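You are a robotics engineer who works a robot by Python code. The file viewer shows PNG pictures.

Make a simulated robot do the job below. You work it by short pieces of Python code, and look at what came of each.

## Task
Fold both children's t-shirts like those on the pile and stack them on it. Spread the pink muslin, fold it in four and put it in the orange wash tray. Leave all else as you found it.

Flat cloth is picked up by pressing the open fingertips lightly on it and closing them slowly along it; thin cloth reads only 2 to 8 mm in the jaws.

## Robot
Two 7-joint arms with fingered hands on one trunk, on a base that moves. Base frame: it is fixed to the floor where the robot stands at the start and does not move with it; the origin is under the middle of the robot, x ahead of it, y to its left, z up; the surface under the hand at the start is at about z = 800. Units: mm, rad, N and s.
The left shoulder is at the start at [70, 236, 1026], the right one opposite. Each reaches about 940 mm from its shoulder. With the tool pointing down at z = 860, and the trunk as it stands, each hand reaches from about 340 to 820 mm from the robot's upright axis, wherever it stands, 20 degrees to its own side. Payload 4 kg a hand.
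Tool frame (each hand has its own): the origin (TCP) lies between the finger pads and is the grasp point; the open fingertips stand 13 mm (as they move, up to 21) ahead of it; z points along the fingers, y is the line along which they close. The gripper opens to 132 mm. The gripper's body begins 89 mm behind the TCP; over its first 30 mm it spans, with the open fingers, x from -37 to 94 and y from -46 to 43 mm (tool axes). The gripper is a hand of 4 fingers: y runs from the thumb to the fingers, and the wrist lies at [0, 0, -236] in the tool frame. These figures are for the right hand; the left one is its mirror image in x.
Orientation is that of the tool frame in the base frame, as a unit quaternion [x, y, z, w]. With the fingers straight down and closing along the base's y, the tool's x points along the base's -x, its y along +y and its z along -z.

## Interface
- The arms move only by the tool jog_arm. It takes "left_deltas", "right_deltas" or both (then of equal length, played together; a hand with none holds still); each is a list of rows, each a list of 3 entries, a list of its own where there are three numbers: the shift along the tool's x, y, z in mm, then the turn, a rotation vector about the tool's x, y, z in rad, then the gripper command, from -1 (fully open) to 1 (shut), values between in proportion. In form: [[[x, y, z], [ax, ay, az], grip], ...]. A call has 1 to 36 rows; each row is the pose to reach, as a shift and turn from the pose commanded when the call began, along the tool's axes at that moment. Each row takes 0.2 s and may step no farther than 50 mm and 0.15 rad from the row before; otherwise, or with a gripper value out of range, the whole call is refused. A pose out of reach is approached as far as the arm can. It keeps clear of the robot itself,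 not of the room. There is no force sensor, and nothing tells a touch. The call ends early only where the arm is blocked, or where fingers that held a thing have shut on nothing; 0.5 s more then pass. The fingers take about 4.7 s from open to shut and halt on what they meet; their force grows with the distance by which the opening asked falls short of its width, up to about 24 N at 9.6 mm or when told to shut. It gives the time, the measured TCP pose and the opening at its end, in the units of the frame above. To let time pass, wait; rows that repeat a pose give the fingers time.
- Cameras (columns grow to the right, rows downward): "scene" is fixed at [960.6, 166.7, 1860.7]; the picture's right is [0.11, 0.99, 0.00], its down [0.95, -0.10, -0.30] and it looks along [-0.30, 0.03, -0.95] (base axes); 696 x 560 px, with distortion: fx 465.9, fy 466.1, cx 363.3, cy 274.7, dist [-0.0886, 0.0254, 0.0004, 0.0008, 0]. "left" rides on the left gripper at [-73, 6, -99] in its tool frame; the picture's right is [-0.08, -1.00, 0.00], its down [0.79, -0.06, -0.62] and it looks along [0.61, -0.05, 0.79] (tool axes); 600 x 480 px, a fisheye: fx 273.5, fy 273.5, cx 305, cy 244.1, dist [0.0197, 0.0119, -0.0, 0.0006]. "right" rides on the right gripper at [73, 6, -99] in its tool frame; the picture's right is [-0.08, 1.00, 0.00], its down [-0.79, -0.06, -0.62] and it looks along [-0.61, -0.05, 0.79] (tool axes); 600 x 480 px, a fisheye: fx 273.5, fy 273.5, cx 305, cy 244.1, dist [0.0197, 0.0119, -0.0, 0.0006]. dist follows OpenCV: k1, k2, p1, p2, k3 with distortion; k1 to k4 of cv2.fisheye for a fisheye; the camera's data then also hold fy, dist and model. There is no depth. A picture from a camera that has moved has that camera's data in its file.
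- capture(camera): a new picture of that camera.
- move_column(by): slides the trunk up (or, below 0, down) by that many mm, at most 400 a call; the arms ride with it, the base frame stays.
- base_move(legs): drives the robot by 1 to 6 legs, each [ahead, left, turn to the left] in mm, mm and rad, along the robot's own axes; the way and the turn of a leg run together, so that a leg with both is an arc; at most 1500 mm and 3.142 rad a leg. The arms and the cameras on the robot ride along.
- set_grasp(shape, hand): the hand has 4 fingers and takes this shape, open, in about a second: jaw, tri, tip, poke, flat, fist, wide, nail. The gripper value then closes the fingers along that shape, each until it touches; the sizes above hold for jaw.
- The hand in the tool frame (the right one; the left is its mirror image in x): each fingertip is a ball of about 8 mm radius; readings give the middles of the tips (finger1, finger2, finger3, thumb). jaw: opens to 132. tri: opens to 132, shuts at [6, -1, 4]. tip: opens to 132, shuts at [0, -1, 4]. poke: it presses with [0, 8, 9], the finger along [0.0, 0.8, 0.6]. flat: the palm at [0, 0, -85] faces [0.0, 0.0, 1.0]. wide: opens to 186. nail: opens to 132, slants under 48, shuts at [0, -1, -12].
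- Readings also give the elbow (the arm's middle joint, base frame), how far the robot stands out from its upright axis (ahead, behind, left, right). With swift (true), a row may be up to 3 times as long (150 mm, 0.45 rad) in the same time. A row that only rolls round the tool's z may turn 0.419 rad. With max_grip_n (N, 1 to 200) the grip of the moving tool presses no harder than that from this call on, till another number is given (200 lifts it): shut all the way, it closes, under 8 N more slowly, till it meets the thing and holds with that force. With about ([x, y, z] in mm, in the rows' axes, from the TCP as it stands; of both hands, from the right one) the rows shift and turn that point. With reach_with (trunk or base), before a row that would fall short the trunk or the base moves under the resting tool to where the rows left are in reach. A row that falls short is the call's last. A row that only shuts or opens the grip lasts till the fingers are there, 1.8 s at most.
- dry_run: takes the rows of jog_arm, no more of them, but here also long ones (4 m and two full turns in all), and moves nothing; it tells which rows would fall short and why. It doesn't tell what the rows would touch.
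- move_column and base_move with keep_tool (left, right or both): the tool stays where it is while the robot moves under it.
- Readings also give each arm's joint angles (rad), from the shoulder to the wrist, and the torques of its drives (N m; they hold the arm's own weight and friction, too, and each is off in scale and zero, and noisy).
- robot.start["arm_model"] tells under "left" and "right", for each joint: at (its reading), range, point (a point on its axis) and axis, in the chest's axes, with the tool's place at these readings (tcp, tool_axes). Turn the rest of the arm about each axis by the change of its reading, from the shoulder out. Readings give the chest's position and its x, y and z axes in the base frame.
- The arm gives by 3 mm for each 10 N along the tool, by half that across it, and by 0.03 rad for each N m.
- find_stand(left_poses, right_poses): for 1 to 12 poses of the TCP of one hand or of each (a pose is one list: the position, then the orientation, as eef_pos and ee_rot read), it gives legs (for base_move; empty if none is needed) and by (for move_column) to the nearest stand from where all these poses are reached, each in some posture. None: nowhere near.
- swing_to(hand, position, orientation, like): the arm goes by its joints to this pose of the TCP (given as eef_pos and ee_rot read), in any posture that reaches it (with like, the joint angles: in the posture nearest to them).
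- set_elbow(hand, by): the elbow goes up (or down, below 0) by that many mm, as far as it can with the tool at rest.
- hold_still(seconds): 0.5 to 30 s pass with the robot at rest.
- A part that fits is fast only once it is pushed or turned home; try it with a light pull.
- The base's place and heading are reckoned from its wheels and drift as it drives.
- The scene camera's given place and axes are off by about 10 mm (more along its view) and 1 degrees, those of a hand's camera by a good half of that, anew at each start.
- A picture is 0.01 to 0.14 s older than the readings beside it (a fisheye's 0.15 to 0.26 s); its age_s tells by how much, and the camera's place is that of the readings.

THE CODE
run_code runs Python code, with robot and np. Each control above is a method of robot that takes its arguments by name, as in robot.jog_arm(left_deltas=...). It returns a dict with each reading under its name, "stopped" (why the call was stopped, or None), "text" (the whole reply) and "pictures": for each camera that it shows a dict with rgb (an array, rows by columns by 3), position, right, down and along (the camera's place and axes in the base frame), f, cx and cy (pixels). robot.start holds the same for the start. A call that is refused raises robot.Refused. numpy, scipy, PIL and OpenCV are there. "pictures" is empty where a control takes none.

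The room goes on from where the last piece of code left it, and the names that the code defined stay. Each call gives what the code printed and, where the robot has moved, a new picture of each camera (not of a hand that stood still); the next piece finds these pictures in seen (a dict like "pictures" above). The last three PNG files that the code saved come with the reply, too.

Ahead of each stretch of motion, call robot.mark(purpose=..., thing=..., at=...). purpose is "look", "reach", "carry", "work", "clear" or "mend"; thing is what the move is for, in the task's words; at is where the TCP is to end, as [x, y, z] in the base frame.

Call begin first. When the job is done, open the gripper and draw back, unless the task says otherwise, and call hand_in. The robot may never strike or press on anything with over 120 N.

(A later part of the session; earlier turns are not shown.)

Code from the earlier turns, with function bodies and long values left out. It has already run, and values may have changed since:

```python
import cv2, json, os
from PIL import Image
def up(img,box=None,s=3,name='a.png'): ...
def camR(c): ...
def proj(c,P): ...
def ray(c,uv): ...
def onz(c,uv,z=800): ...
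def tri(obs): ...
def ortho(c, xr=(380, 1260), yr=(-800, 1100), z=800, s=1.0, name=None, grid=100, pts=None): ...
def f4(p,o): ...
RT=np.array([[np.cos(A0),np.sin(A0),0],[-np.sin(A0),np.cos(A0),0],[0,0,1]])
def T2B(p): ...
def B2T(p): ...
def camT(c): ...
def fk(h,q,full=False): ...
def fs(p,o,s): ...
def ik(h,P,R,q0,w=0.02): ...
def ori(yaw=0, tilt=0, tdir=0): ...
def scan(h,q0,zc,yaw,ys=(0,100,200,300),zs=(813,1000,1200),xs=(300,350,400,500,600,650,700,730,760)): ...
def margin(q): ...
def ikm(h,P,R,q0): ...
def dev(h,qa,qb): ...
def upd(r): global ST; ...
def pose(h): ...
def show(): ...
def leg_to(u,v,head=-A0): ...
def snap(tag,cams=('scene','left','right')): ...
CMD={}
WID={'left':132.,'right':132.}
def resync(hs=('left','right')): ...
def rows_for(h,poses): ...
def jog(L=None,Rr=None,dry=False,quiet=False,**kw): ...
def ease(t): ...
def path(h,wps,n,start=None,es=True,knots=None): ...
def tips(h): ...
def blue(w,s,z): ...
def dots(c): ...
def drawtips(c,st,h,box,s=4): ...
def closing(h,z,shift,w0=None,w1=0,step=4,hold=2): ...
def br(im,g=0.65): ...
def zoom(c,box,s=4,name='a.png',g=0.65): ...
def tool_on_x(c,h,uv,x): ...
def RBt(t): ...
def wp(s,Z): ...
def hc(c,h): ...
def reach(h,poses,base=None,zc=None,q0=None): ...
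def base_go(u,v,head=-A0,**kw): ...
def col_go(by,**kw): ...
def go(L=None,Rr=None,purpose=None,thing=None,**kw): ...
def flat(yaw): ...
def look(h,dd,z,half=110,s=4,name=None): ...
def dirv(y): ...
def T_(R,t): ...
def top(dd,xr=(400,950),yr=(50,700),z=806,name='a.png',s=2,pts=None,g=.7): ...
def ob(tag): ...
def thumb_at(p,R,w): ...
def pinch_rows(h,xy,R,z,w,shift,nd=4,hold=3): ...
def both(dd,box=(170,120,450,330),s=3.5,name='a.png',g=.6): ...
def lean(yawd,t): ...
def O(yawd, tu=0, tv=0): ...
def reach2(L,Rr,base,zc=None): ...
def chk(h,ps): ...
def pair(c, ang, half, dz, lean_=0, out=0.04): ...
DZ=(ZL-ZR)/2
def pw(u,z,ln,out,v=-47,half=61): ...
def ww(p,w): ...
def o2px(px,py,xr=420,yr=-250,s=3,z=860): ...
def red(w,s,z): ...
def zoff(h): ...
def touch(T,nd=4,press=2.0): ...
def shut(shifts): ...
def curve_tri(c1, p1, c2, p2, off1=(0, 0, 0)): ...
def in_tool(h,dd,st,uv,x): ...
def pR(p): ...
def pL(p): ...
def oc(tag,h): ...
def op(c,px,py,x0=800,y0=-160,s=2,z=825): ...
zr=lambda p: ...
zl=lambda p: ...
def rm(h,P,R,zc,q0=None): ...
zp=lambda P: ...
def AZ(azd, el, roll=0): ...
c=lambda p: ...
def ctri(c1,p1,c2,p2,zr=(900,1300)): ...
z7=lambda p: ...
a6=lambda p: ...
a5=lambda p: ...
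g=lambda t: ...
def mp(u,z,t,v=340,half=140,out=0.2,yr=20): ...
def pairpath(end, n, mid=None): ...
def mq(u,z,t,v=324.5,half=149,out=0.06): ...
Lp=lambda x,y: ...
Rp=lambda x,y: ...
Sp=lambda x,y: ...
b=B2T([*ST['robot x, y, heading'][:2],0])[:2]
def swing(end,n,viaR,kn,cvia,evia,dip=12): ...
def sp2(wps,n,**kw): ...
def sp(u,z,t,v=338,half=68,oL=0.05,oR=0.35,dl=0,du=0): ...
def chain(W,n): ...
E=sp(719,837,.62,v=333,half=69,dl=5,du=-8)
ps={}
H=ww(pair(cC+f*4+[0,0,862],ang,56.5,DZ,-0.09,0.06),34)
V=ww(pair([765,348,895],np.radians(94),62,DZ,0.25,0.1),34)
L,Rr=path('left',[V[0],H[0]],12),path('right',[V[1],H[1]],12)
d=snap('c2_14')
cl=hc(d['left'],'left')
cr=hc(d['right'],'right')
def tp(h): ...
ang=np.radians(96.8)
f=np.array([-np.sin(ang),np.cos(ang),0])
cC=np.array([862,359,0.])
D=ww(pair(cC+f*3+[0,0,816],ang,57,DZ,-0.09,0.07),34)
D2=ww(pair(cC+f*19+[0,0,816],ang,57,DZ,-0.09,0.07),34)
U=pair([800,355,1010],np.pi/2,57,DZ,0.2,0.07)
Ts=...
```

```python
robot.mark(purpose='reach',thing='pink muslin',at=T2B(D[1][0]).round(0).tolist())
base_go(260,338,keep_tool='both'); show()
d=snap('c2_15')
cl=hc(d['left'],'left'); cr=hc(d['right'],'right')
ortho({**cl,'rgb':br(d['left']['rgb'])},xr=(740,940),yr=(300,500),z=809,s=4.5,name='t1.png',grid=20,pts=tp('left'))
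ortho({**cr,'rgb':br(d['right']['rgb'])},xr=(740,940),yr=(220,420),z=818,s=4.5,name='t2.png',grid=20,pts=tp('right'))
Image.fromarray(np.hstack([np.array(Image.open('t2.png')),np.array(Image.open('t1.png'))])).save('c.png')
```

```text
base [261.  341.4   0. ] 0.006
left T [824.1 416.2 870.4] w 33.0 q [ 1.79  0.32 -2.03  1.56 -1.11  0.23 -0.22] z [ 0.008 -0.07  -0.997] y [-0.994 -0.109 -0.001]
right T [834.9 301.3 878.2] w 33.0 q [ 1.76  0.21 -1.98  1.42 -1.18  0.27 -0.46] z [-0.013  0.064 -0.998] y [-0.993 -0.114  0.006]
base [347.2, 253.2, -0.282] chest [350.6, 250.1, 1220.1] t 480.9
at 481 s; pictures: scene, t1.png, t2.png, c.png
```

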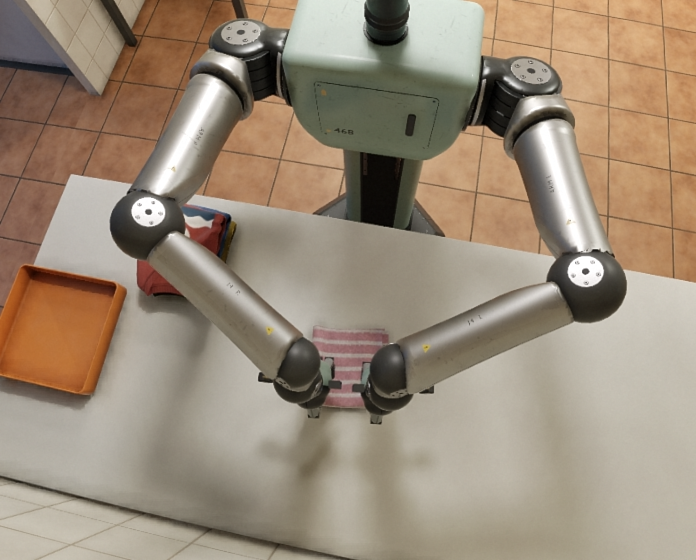

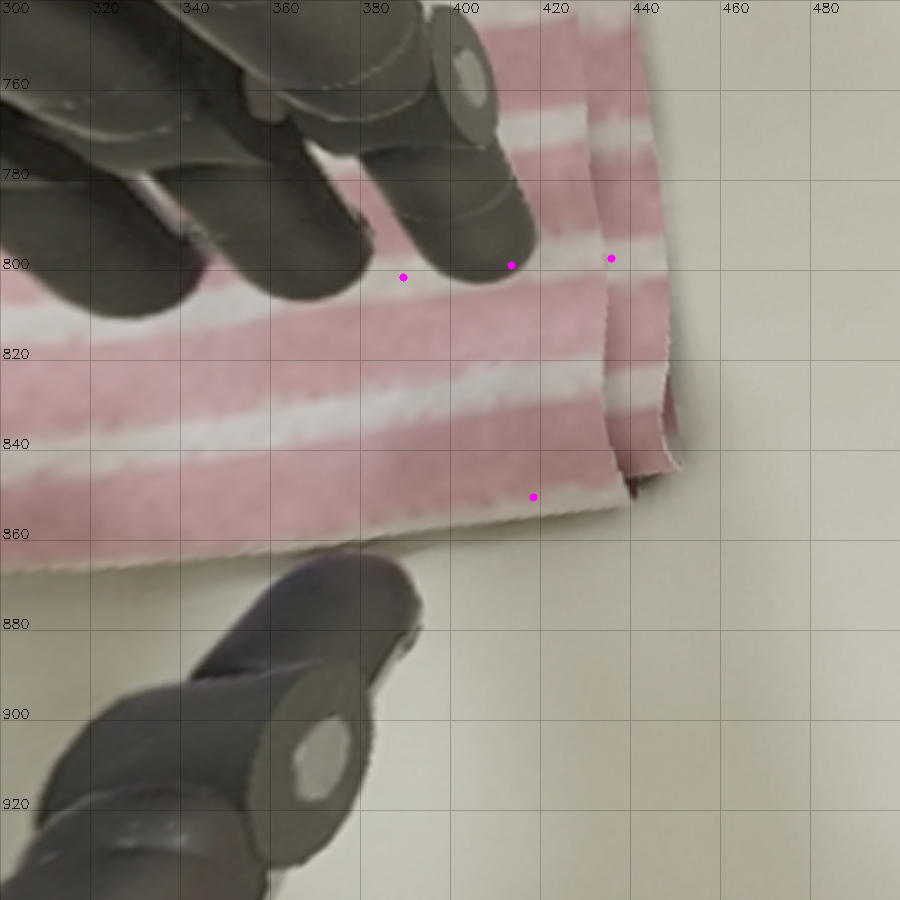

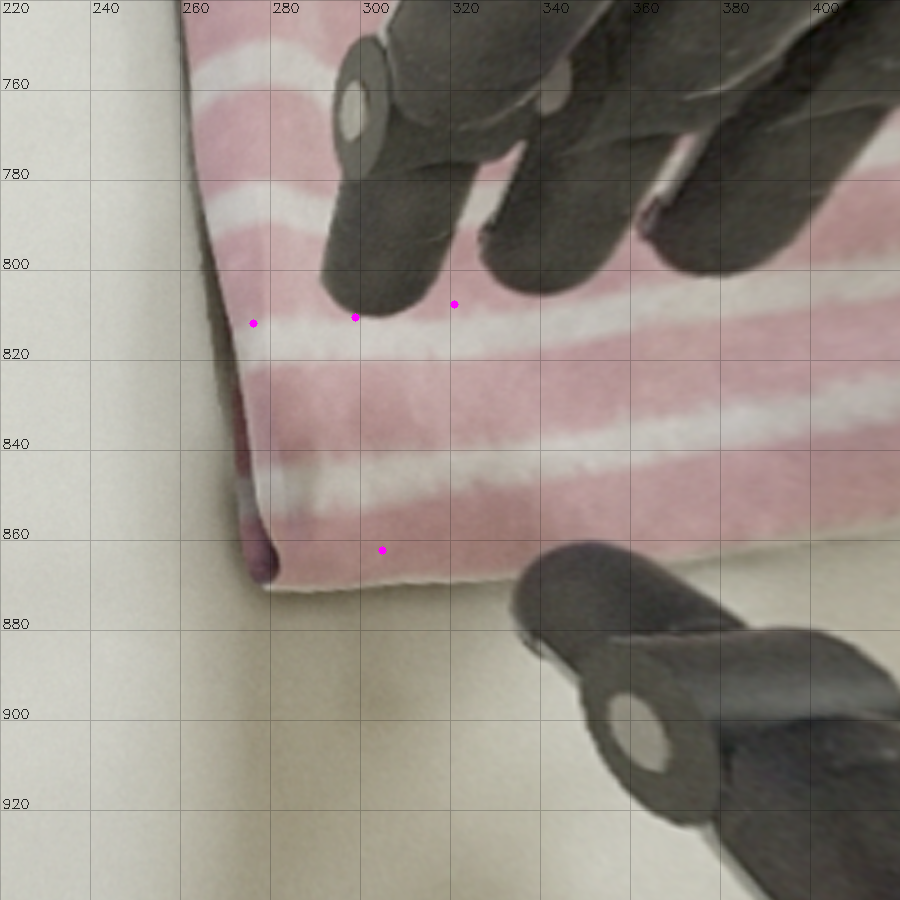

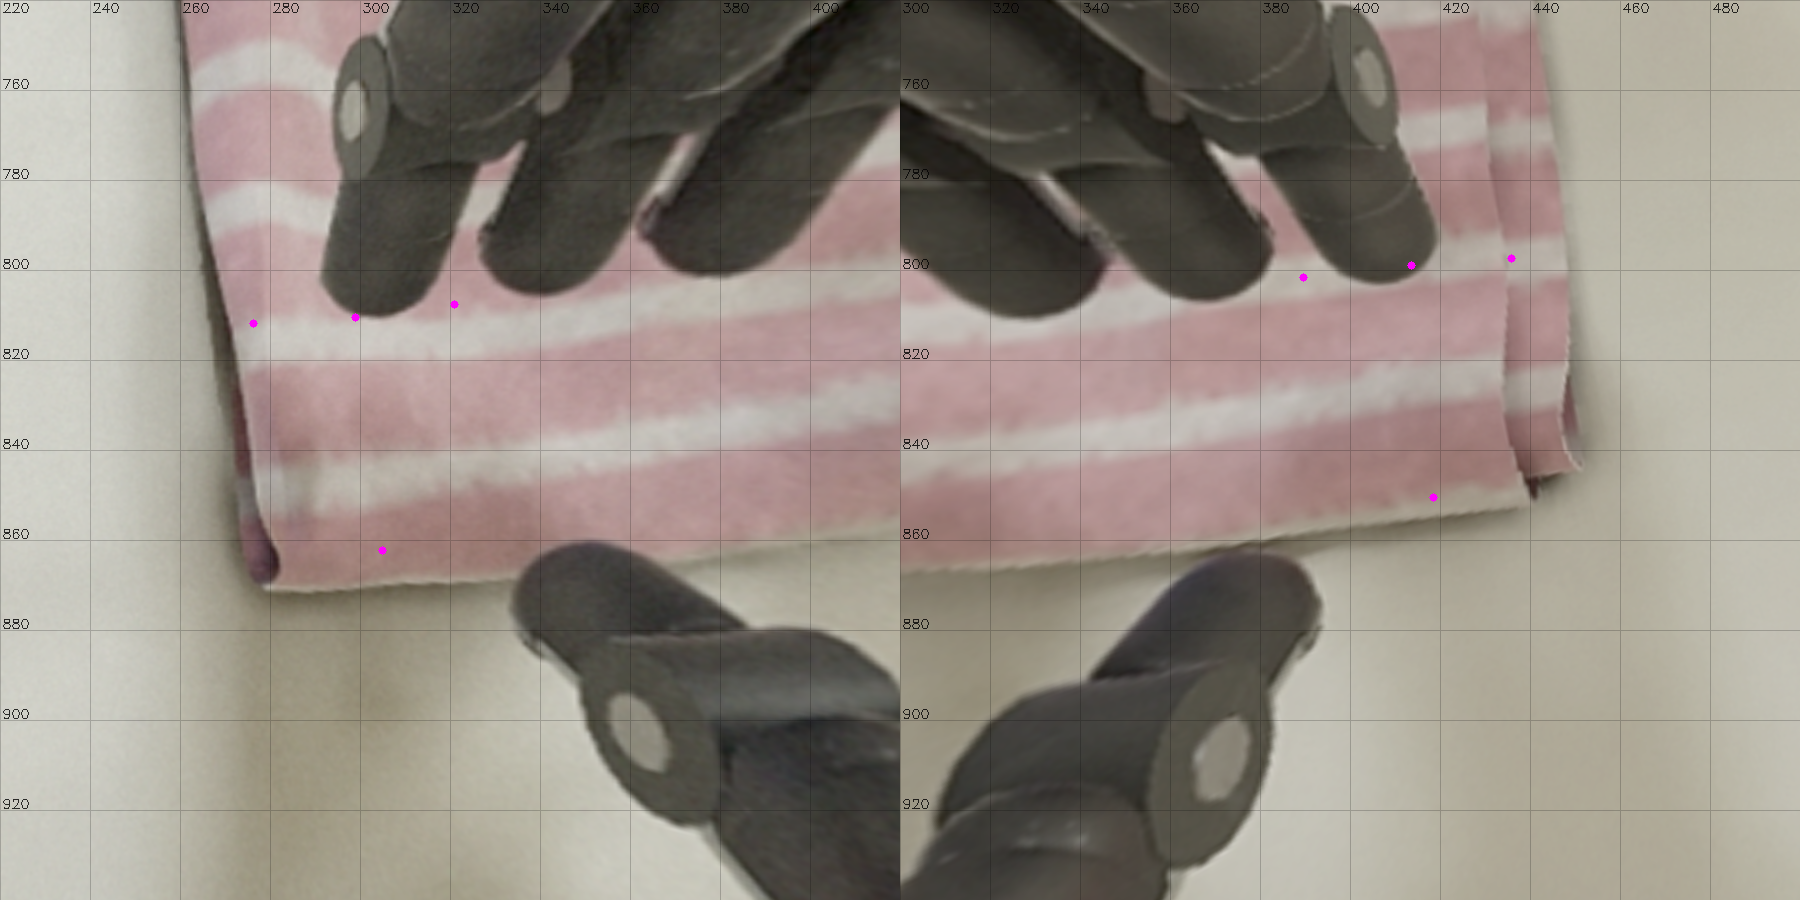

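```python
ang=np.radians(97.3); f=np.array([-np.sin(ang),np.cos(ang),0]); cC=np.array([862.2,359,0.])
D=ww(pair(cC+f*6+[0,0,816],ang,57,DZ,-0.09,0.07),34); Hv=ww(pair(cC+f*7+[0,0,848],ang,57,DZ,-0.08,0.07),34)
o={h:zoff(h) for h in CMD}; print(o)
ps={h:path(h,[Hv[i],([D[i][0][0],D[i][0][1],zc_-2.3],D[i][1],34)],9) for i,(h,zc_) in enumerate((('left',813.4),('right',820.8)))}
reach2(ps['left'][2::3],ps['right'][2::3],[261,341])
go(ps['left'],ps['right'],'reach','pink muslin')
print(tp('left').round(1),tp('right').round(1))
d=snap('c2_16')
both(d,box=(170,120,450,330),s=3.2)
```

```text
{'left': np.float64(0.0), 'right': np.float64(0.0)}
 left e0.0 m0.37 j7 -0.3 right e0.0 m0.36 j7 -0.5 gap 123.0
 left e0.0 m0.36 j7 -0.4 right e0.0 m0.34 j7 -0.6 gap 123.0
 left e0.0 m0.36 j7 -0.4 right e0.0 m0.34 j7 -0.7 gap 123.0
left [850.6 414.5 813.7] off [ 1.6 -0.3  2.6] [-0.002 -0.01  -0.001] w 33.3 q [ 1.67  0.22 -2.09  1.26 -1.08  0.33 -0.35] tq [17.8 -1.4  7.  -2.6  0.1  0.4 -0.1]
right [865.4 301.5 822.4] off [ 1.9 -0.2  3.9] [ 0.001 -0.008 -0.001] w 34.0 q [ 1.65  0.07 -2.08  1.07 -1.15  0.41 -0.65] tq [18.6 -0.8  4.5 -1.2 -0.   0.3  0. ]
[[823.3 433.7 809.3]
 [825.2 411.5 810.4]
 [828.2 387.6 811.4]
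 [876.2 417.2 808. ]] [[842.3 276.3 818. ]
 [840.8 298.8 819.3]
 [837.5 320.8 820.4]
 [891.1 305.5 816.5]]
at 483 s; pictures: scene, right, left, a.png
```

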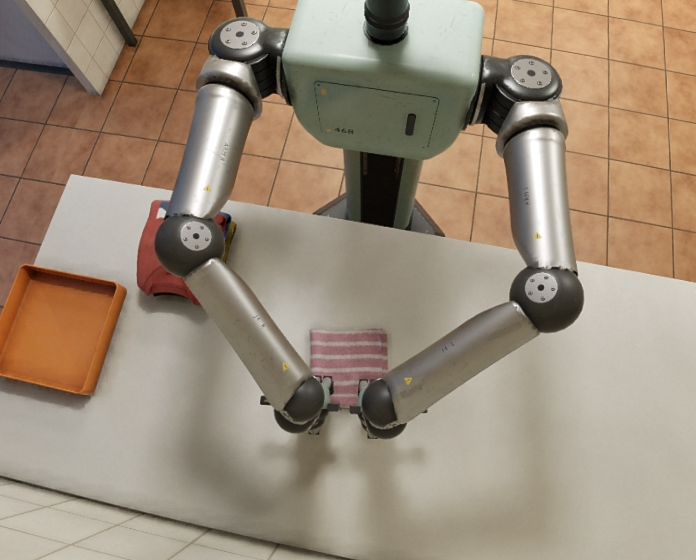

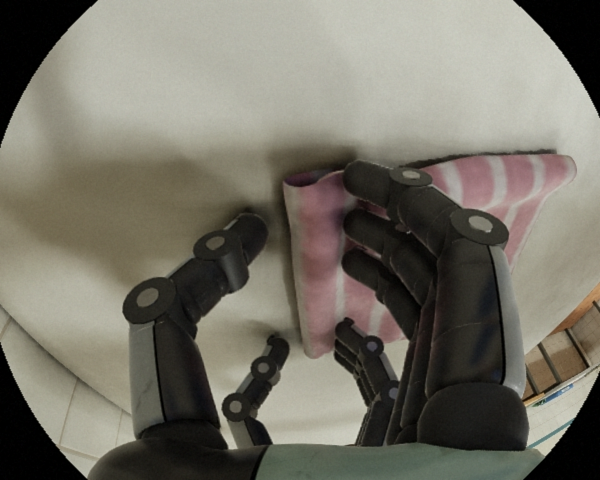

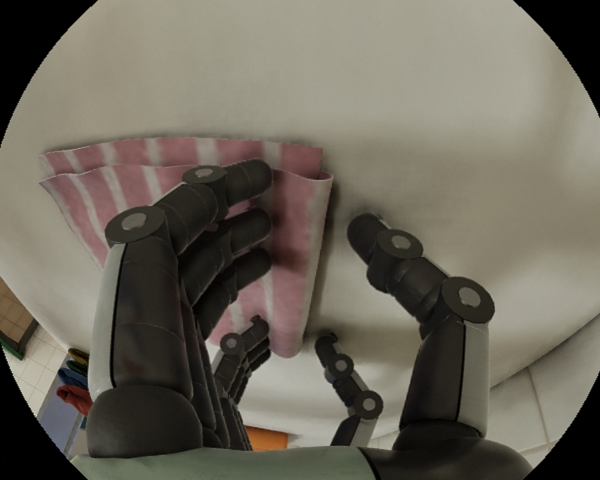

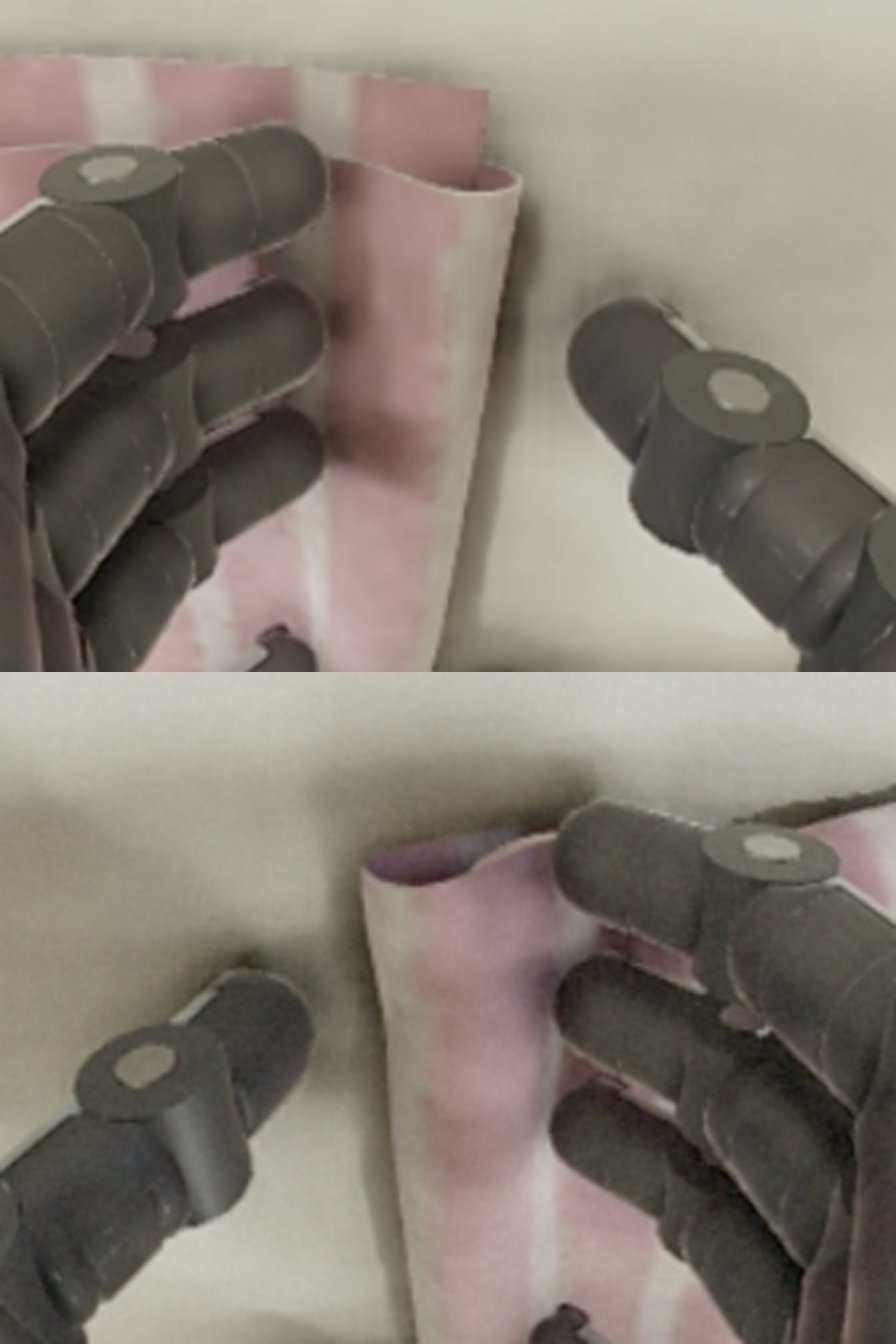

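```python
robot.mark(purpose='work',thing='pink muslin',at=T2B(CMD['right'][0]).round(0).tolist())
shut({'left':13,'right':13})
d=snap('c2_17')
both(d,box=(170,120,450,330),s=3.2)
```

```text
left [837.7 412.4 813.6] off [ 1.6 -0.8  2.5] [-0.004 -0.006 -0.002] w 0.0 q [ 1.67  0.24 -2.07  1.33 -1.08  0.3  -0.32] tq [17.7 -0.7  6.4 -2.6 -0.7  0.2 -0.1]
right [852.  300.5 821. ] off [1.4 0.5 2.5] [ 0.001 -0.     0.   ] w 9.2 q [ 1.65  0.1  -2.06  1.14 -1.15  0.38 -0.62] tq [20.5  0.5  4.5 -1.4 -0.5 -0.2  0. ]
left [[-23.4, 7.3, 3.6], [0.4, 8.0, 6.1], [23.5, -0.7, 4.1], [-0.4, -10.0, 3.6]]
right [[23.0, 9.7, 4.1], [0.2, 11.7, 3.3], [-22.3, 7.0, 2.6], [-0.4, -8.6, 1.0]]
at 486 s; pictures: scene, right, left, a.png
```

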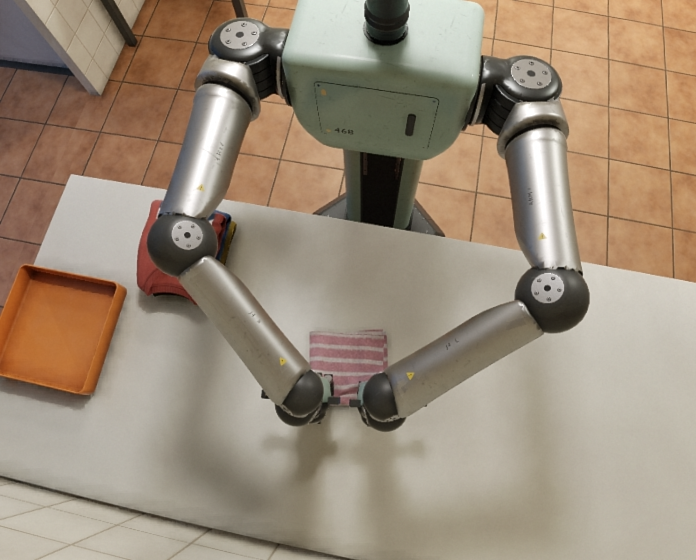

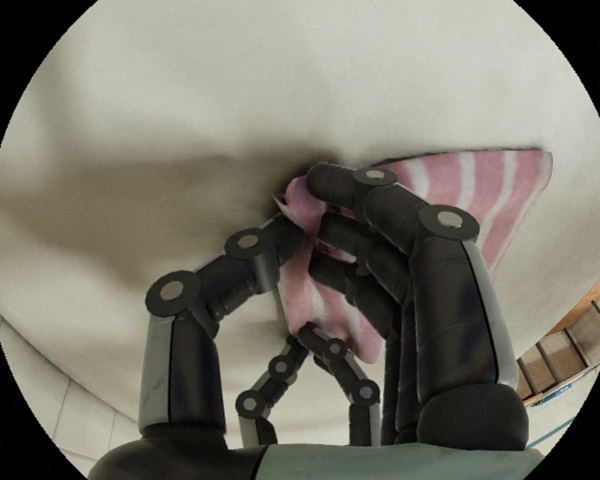

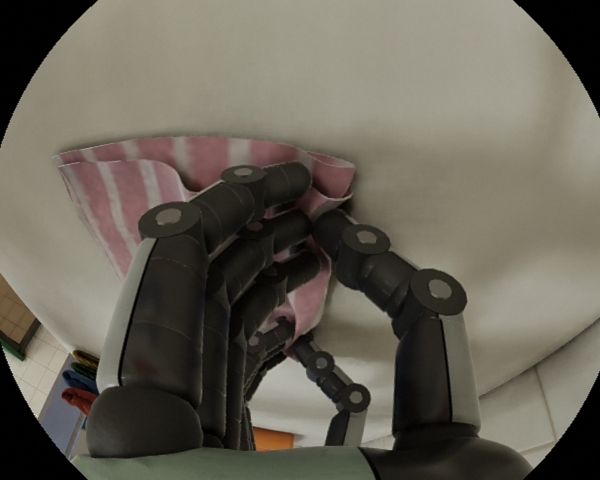

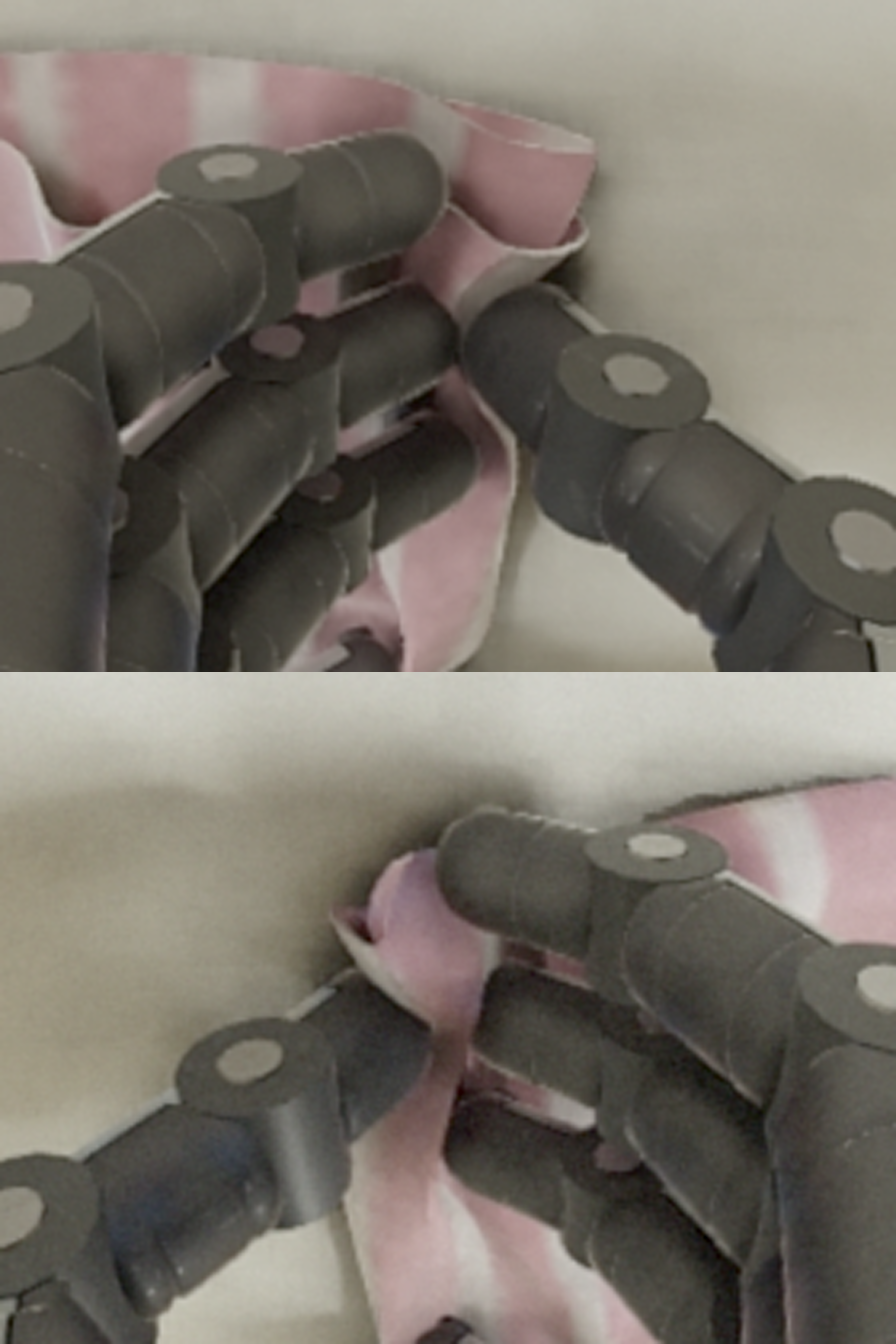

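```python
Image.fromarray(cv2.resize(br(d['left']['rgb'][130:370,130:400],.55),None,fx=5,fy=5,interpolation=cv2.INTER_CUBIC)).save('a.png')
Image.fromarray(cv2.resize(br(d['right']['rgb'][140:380,220:460],.55),None,fx=5,fy=5,interpolation=cv2.INTER_CUBIC)).save('b.png')
print(tp('left').round(1),tp('right').round(1))
top(d,xr=(640,920),yr=(240,520),s=3.5,name='c.png')
```

```text
[[827.2 434.4 808.9]
 [829.3 410.5 808.2]
 [841.  388.9 811.2]
 [847.2 413.7 809.1]] [[844.9 276.7 816.2]
 [840.2 299.  818.8]
 [842.1 321.8 820.6]
 [860.4 302.1 819.3]]
at 486 s; pictures: a.png, b.png, c.png
```

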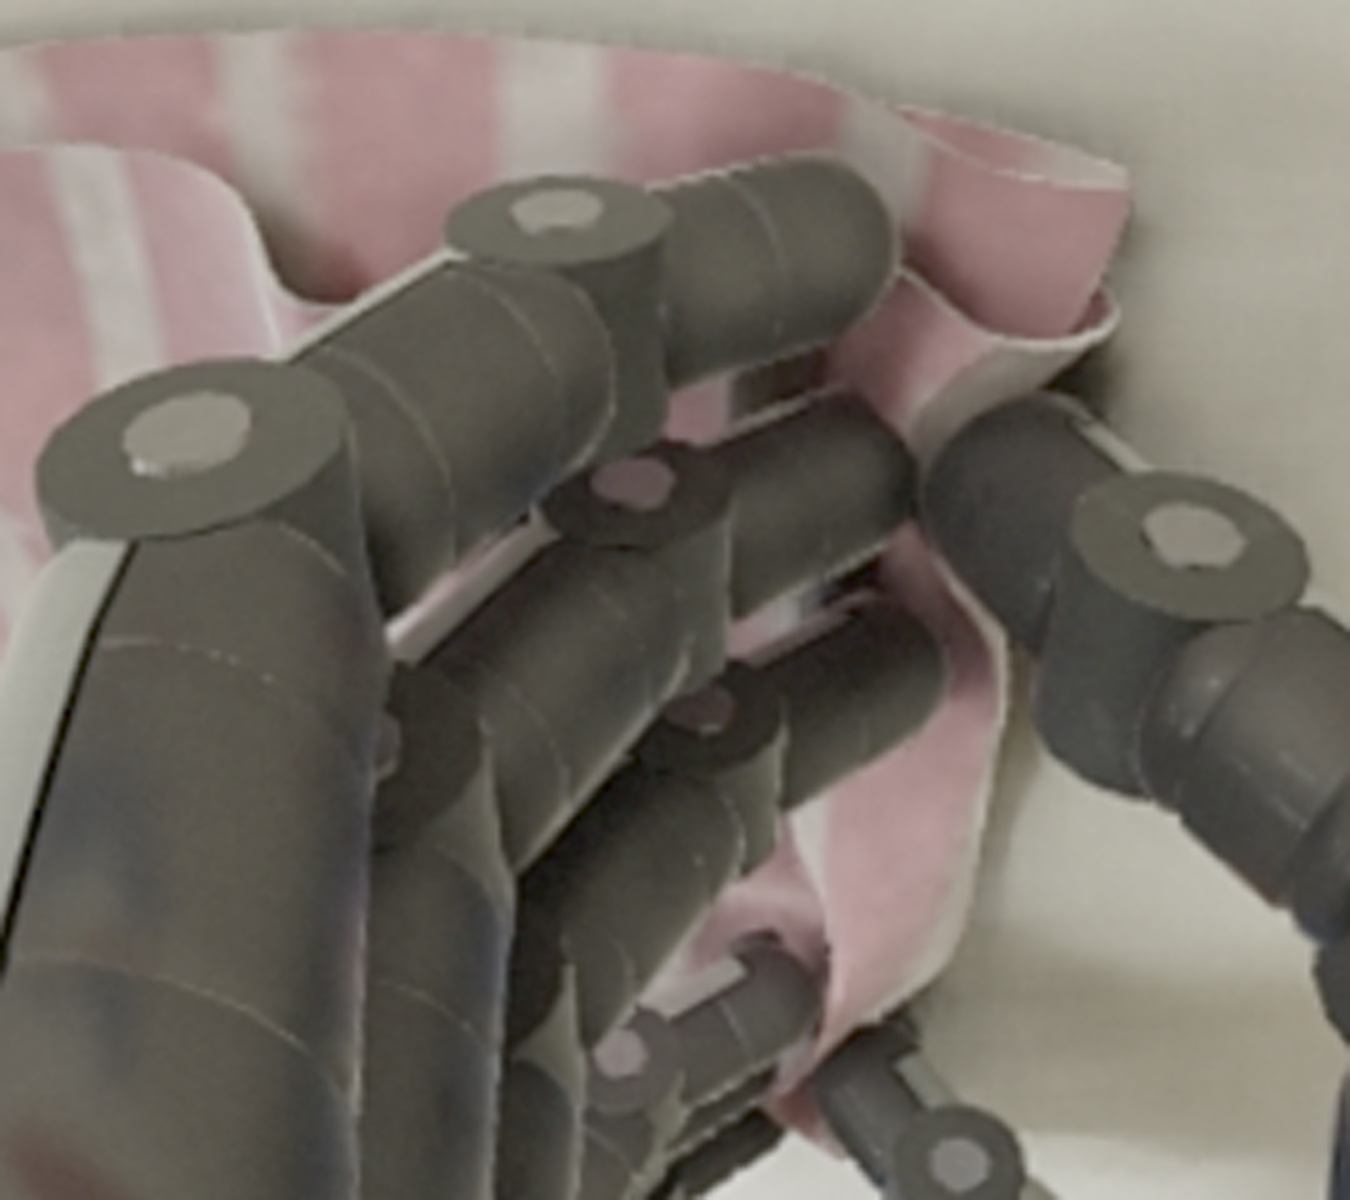

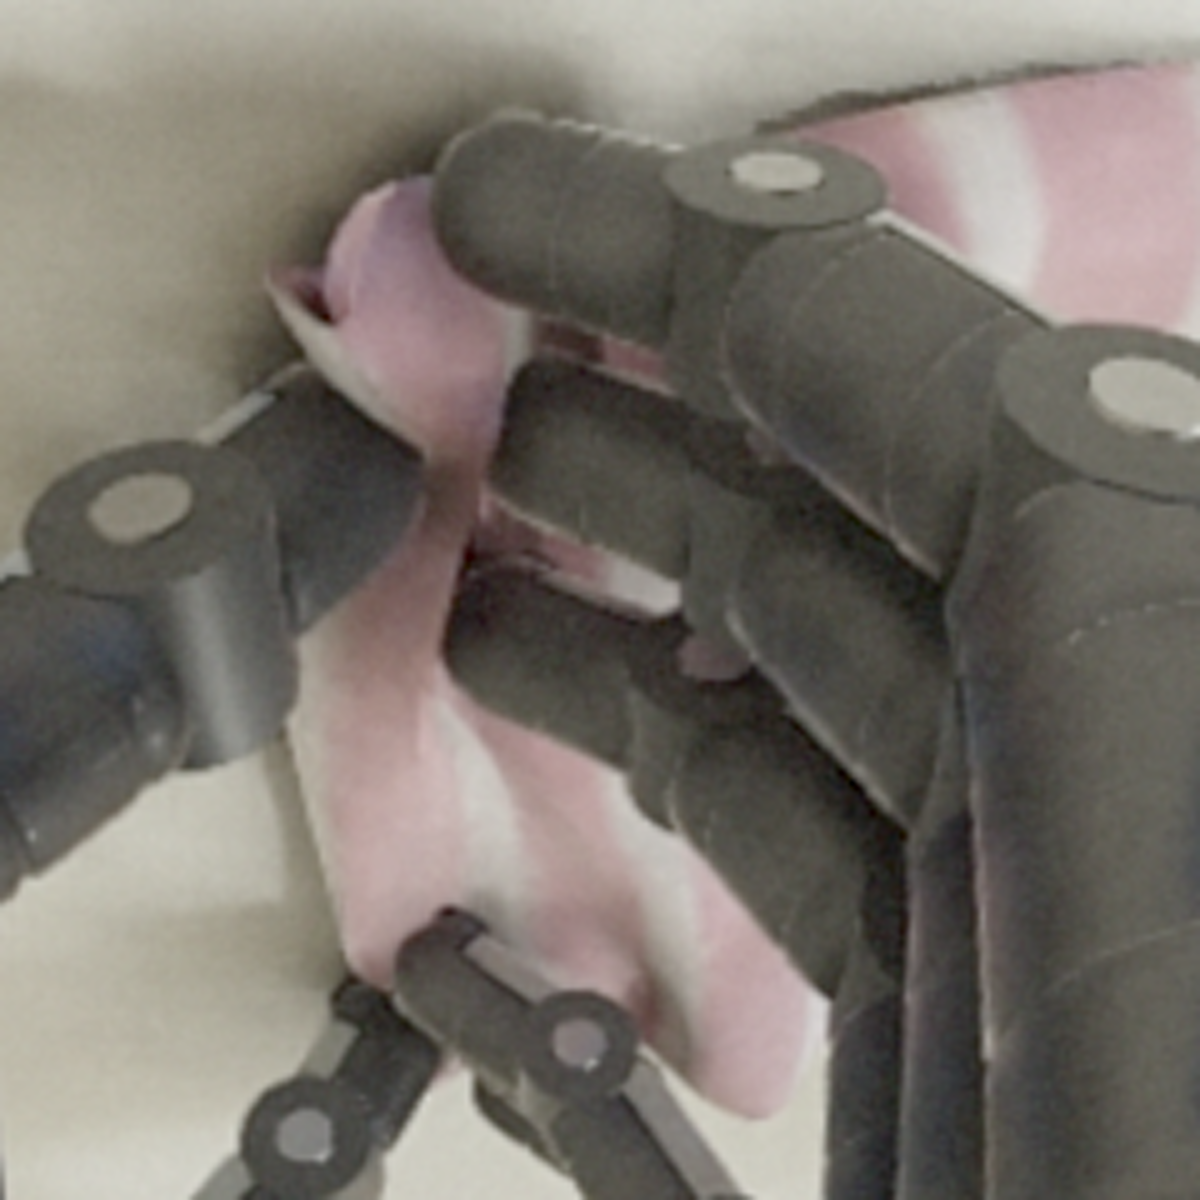

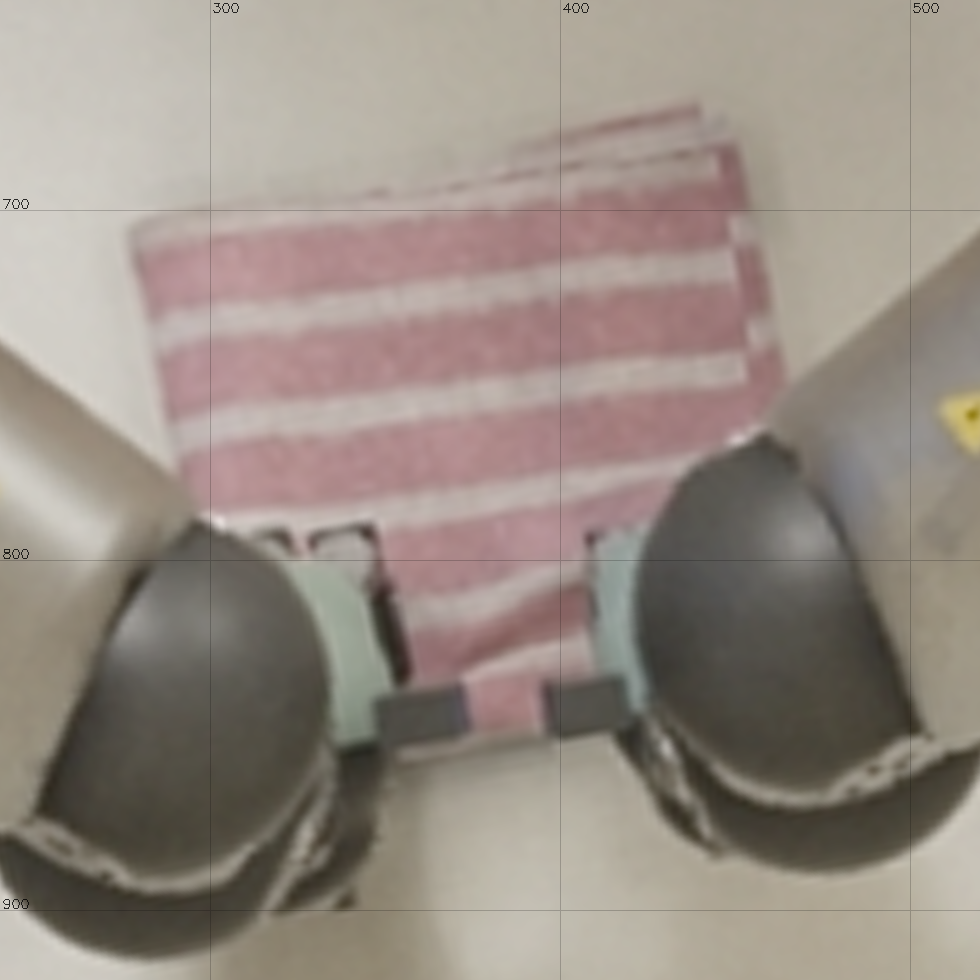

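```python
P,R=CMD['left']; f3=np.array([*R[:2,1],0]); f3/=np.linalg.norm(f3)
Rl=pair([0,0,0],ang,57,DZ,-0.035,0.04)[0][1]
L=[(P-f3*w/2+[0,0,dz],R,w) for w,dz in ((6,1),(12,2),(18,4))]
L+=path('left',[(np.array([849,416,843.]),Rl,38)],5,start=L[-1],es=False)
go(L,None,'mend','pink muslin')
d=snap('c2_18',('left','right'))
cl=hc(d['left'],'left')
ortho({**cl,'rgb':br(d['left']['rgb'])},xr=(740,940),yr=(300,500),z=806,s=4.5,name='c.png',grid=20,pts=tp('left'))
Image.fromarray(cv2.resize(br(d['left']['rgb'][110:370,100:420],.55),None,fx=4,fy=4,interpolation=cv2.INTER_CUBIC)).save('a.png')
Image.fromarray(cv2.resize(br(d['right']['rgb'][140:380,220:460],.55),None,fx=4,fy=4,interpolation=cv2.INTER_CUBIC)).save('b.png')
```

```text
left [849.7 415.5 843. ] off [ 0.7 -0.5  0. ] [0.002 0.    0.001] w 38.0 q [ 1.73  0.23 -2.06  1.35 -1.13  0.29 -0.3 ] tq [21.6 -0.8  9.4 -3.8 -0.1  0.2 -0.1]
at 489 s; pictures: scene, left, c.png, a.png, b.png
```

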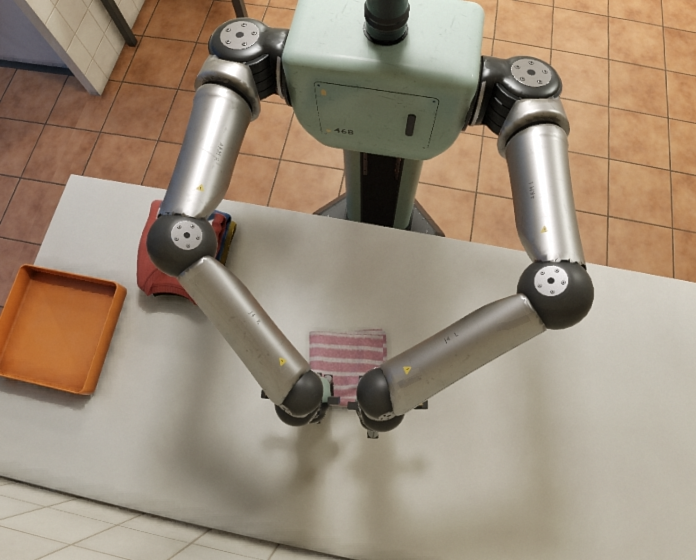

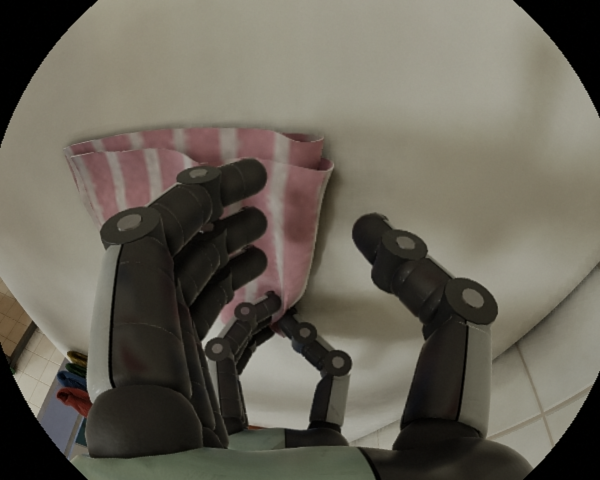

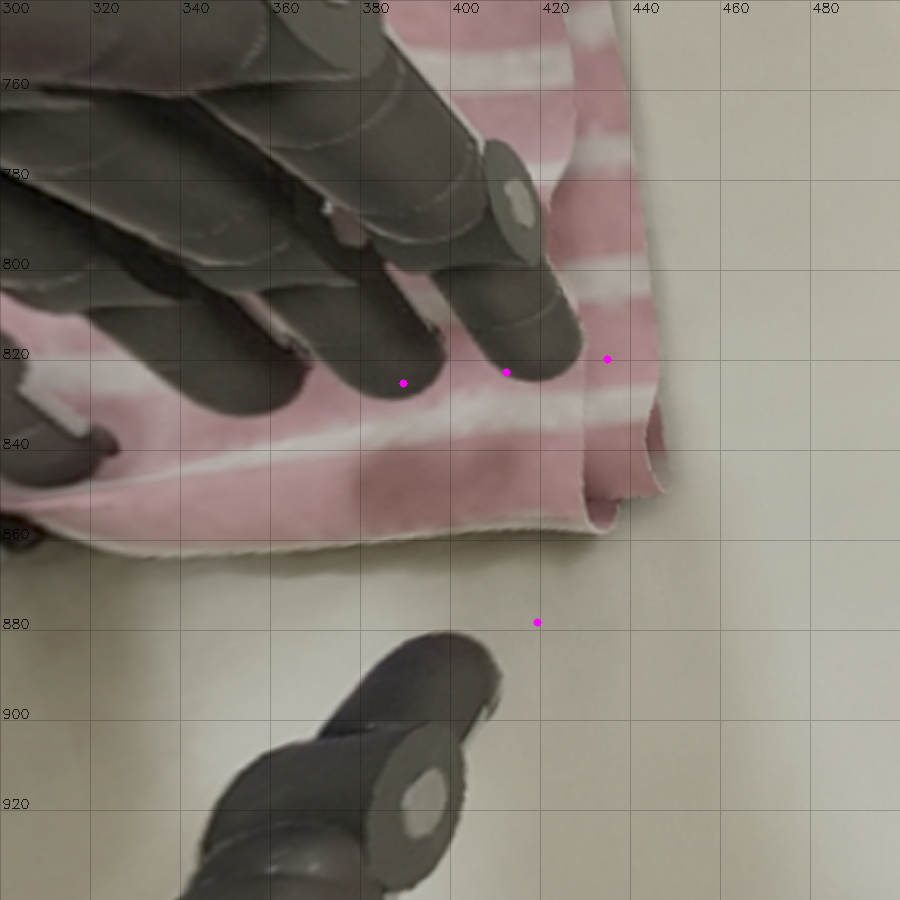

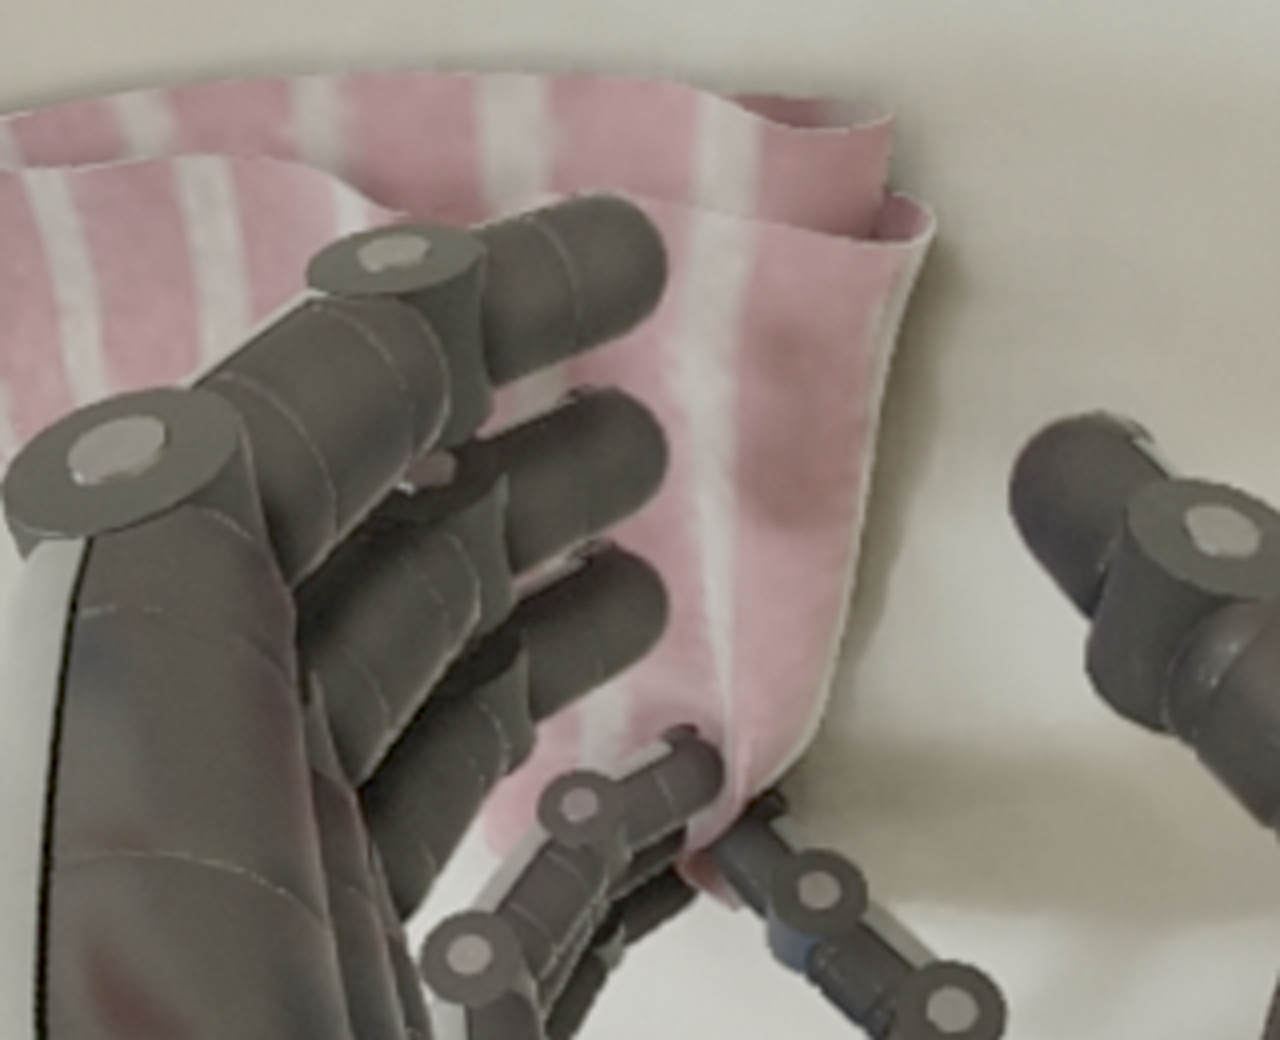

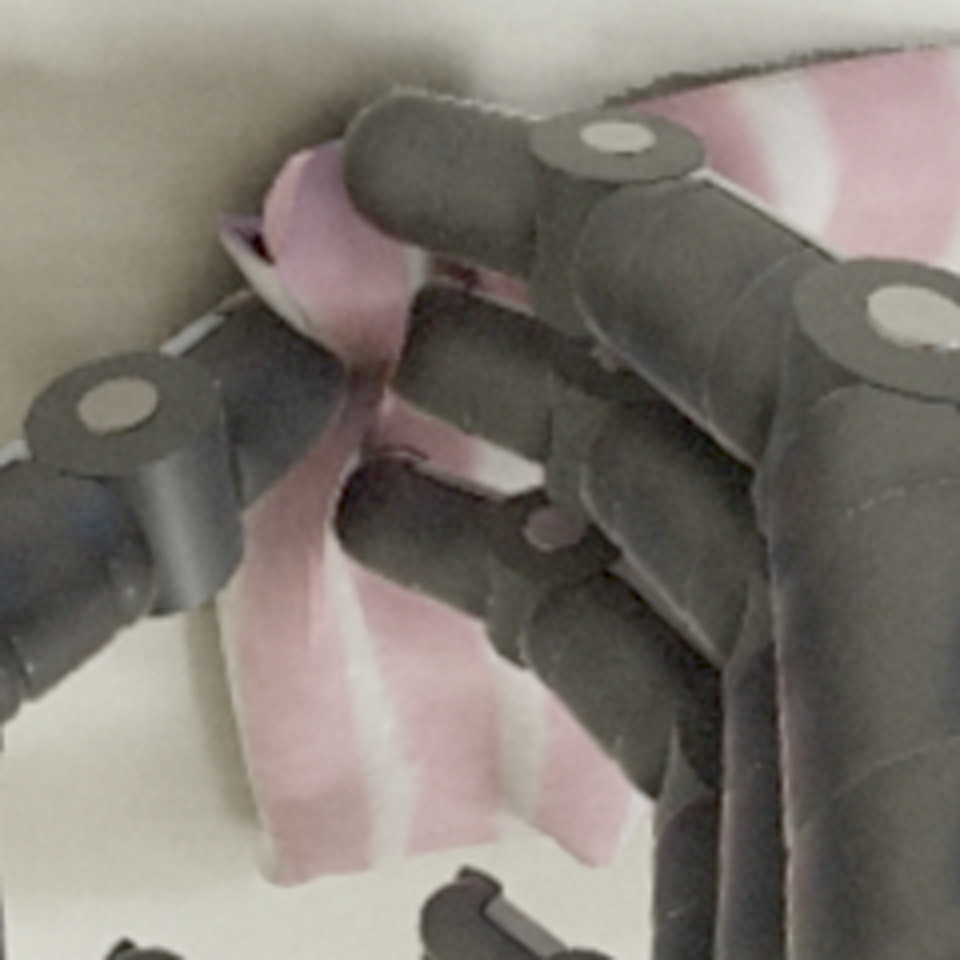

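```python
Rl=pair([0,0,0],ang,57,DZ,-0.015,0.04)[0][1]
L=path('left',[(np.array([849,416,809.3]),Rl,38)],5)
go(L,None,'mend','pink muslin'); print(tp('left').round(1),tips('left').tolist())
d=snap('c2_19',('left','right'))
Image.fromarray(cv2.resize(br(d['left']['rgb'][110:370,100:420],.55),None,fx=4,fy=4,interpolation=cv2.INTER_CUBIC)).save('a.png')
Image.fromarray(cv2.resize(br(d['right']['rgb'][260:400,240:400],.55),None,fx=6,fy=6,interpolation=cv2.INTER_CUBIC)).save('b.png')
```

```text
left [849.6 415.3 812.4] off [ 0.6 -0.7  3.1] [0.002 0.006 0.   ] w 38.3 q [ 1.67  0.22 -2.08  1.32 -1.09  0.24 -0.31] tq [18.6 -0.6  7.1 -3.   0.3 -0.1 -0.2]
[[819.9 434.7 806.9]
 [822.9 412.3 807.6]
 [825.3 389.5 808.6]
 [878.4 419.3 808. ]] [[-23.2, 26.9, 5.2], [-0.6, 26.8, 5.3], [22.4, 27.3, 5.2], [-0.4, -29.1, 3.8]]
at 490 s; pictures: scene, left, a.png, b.png
```

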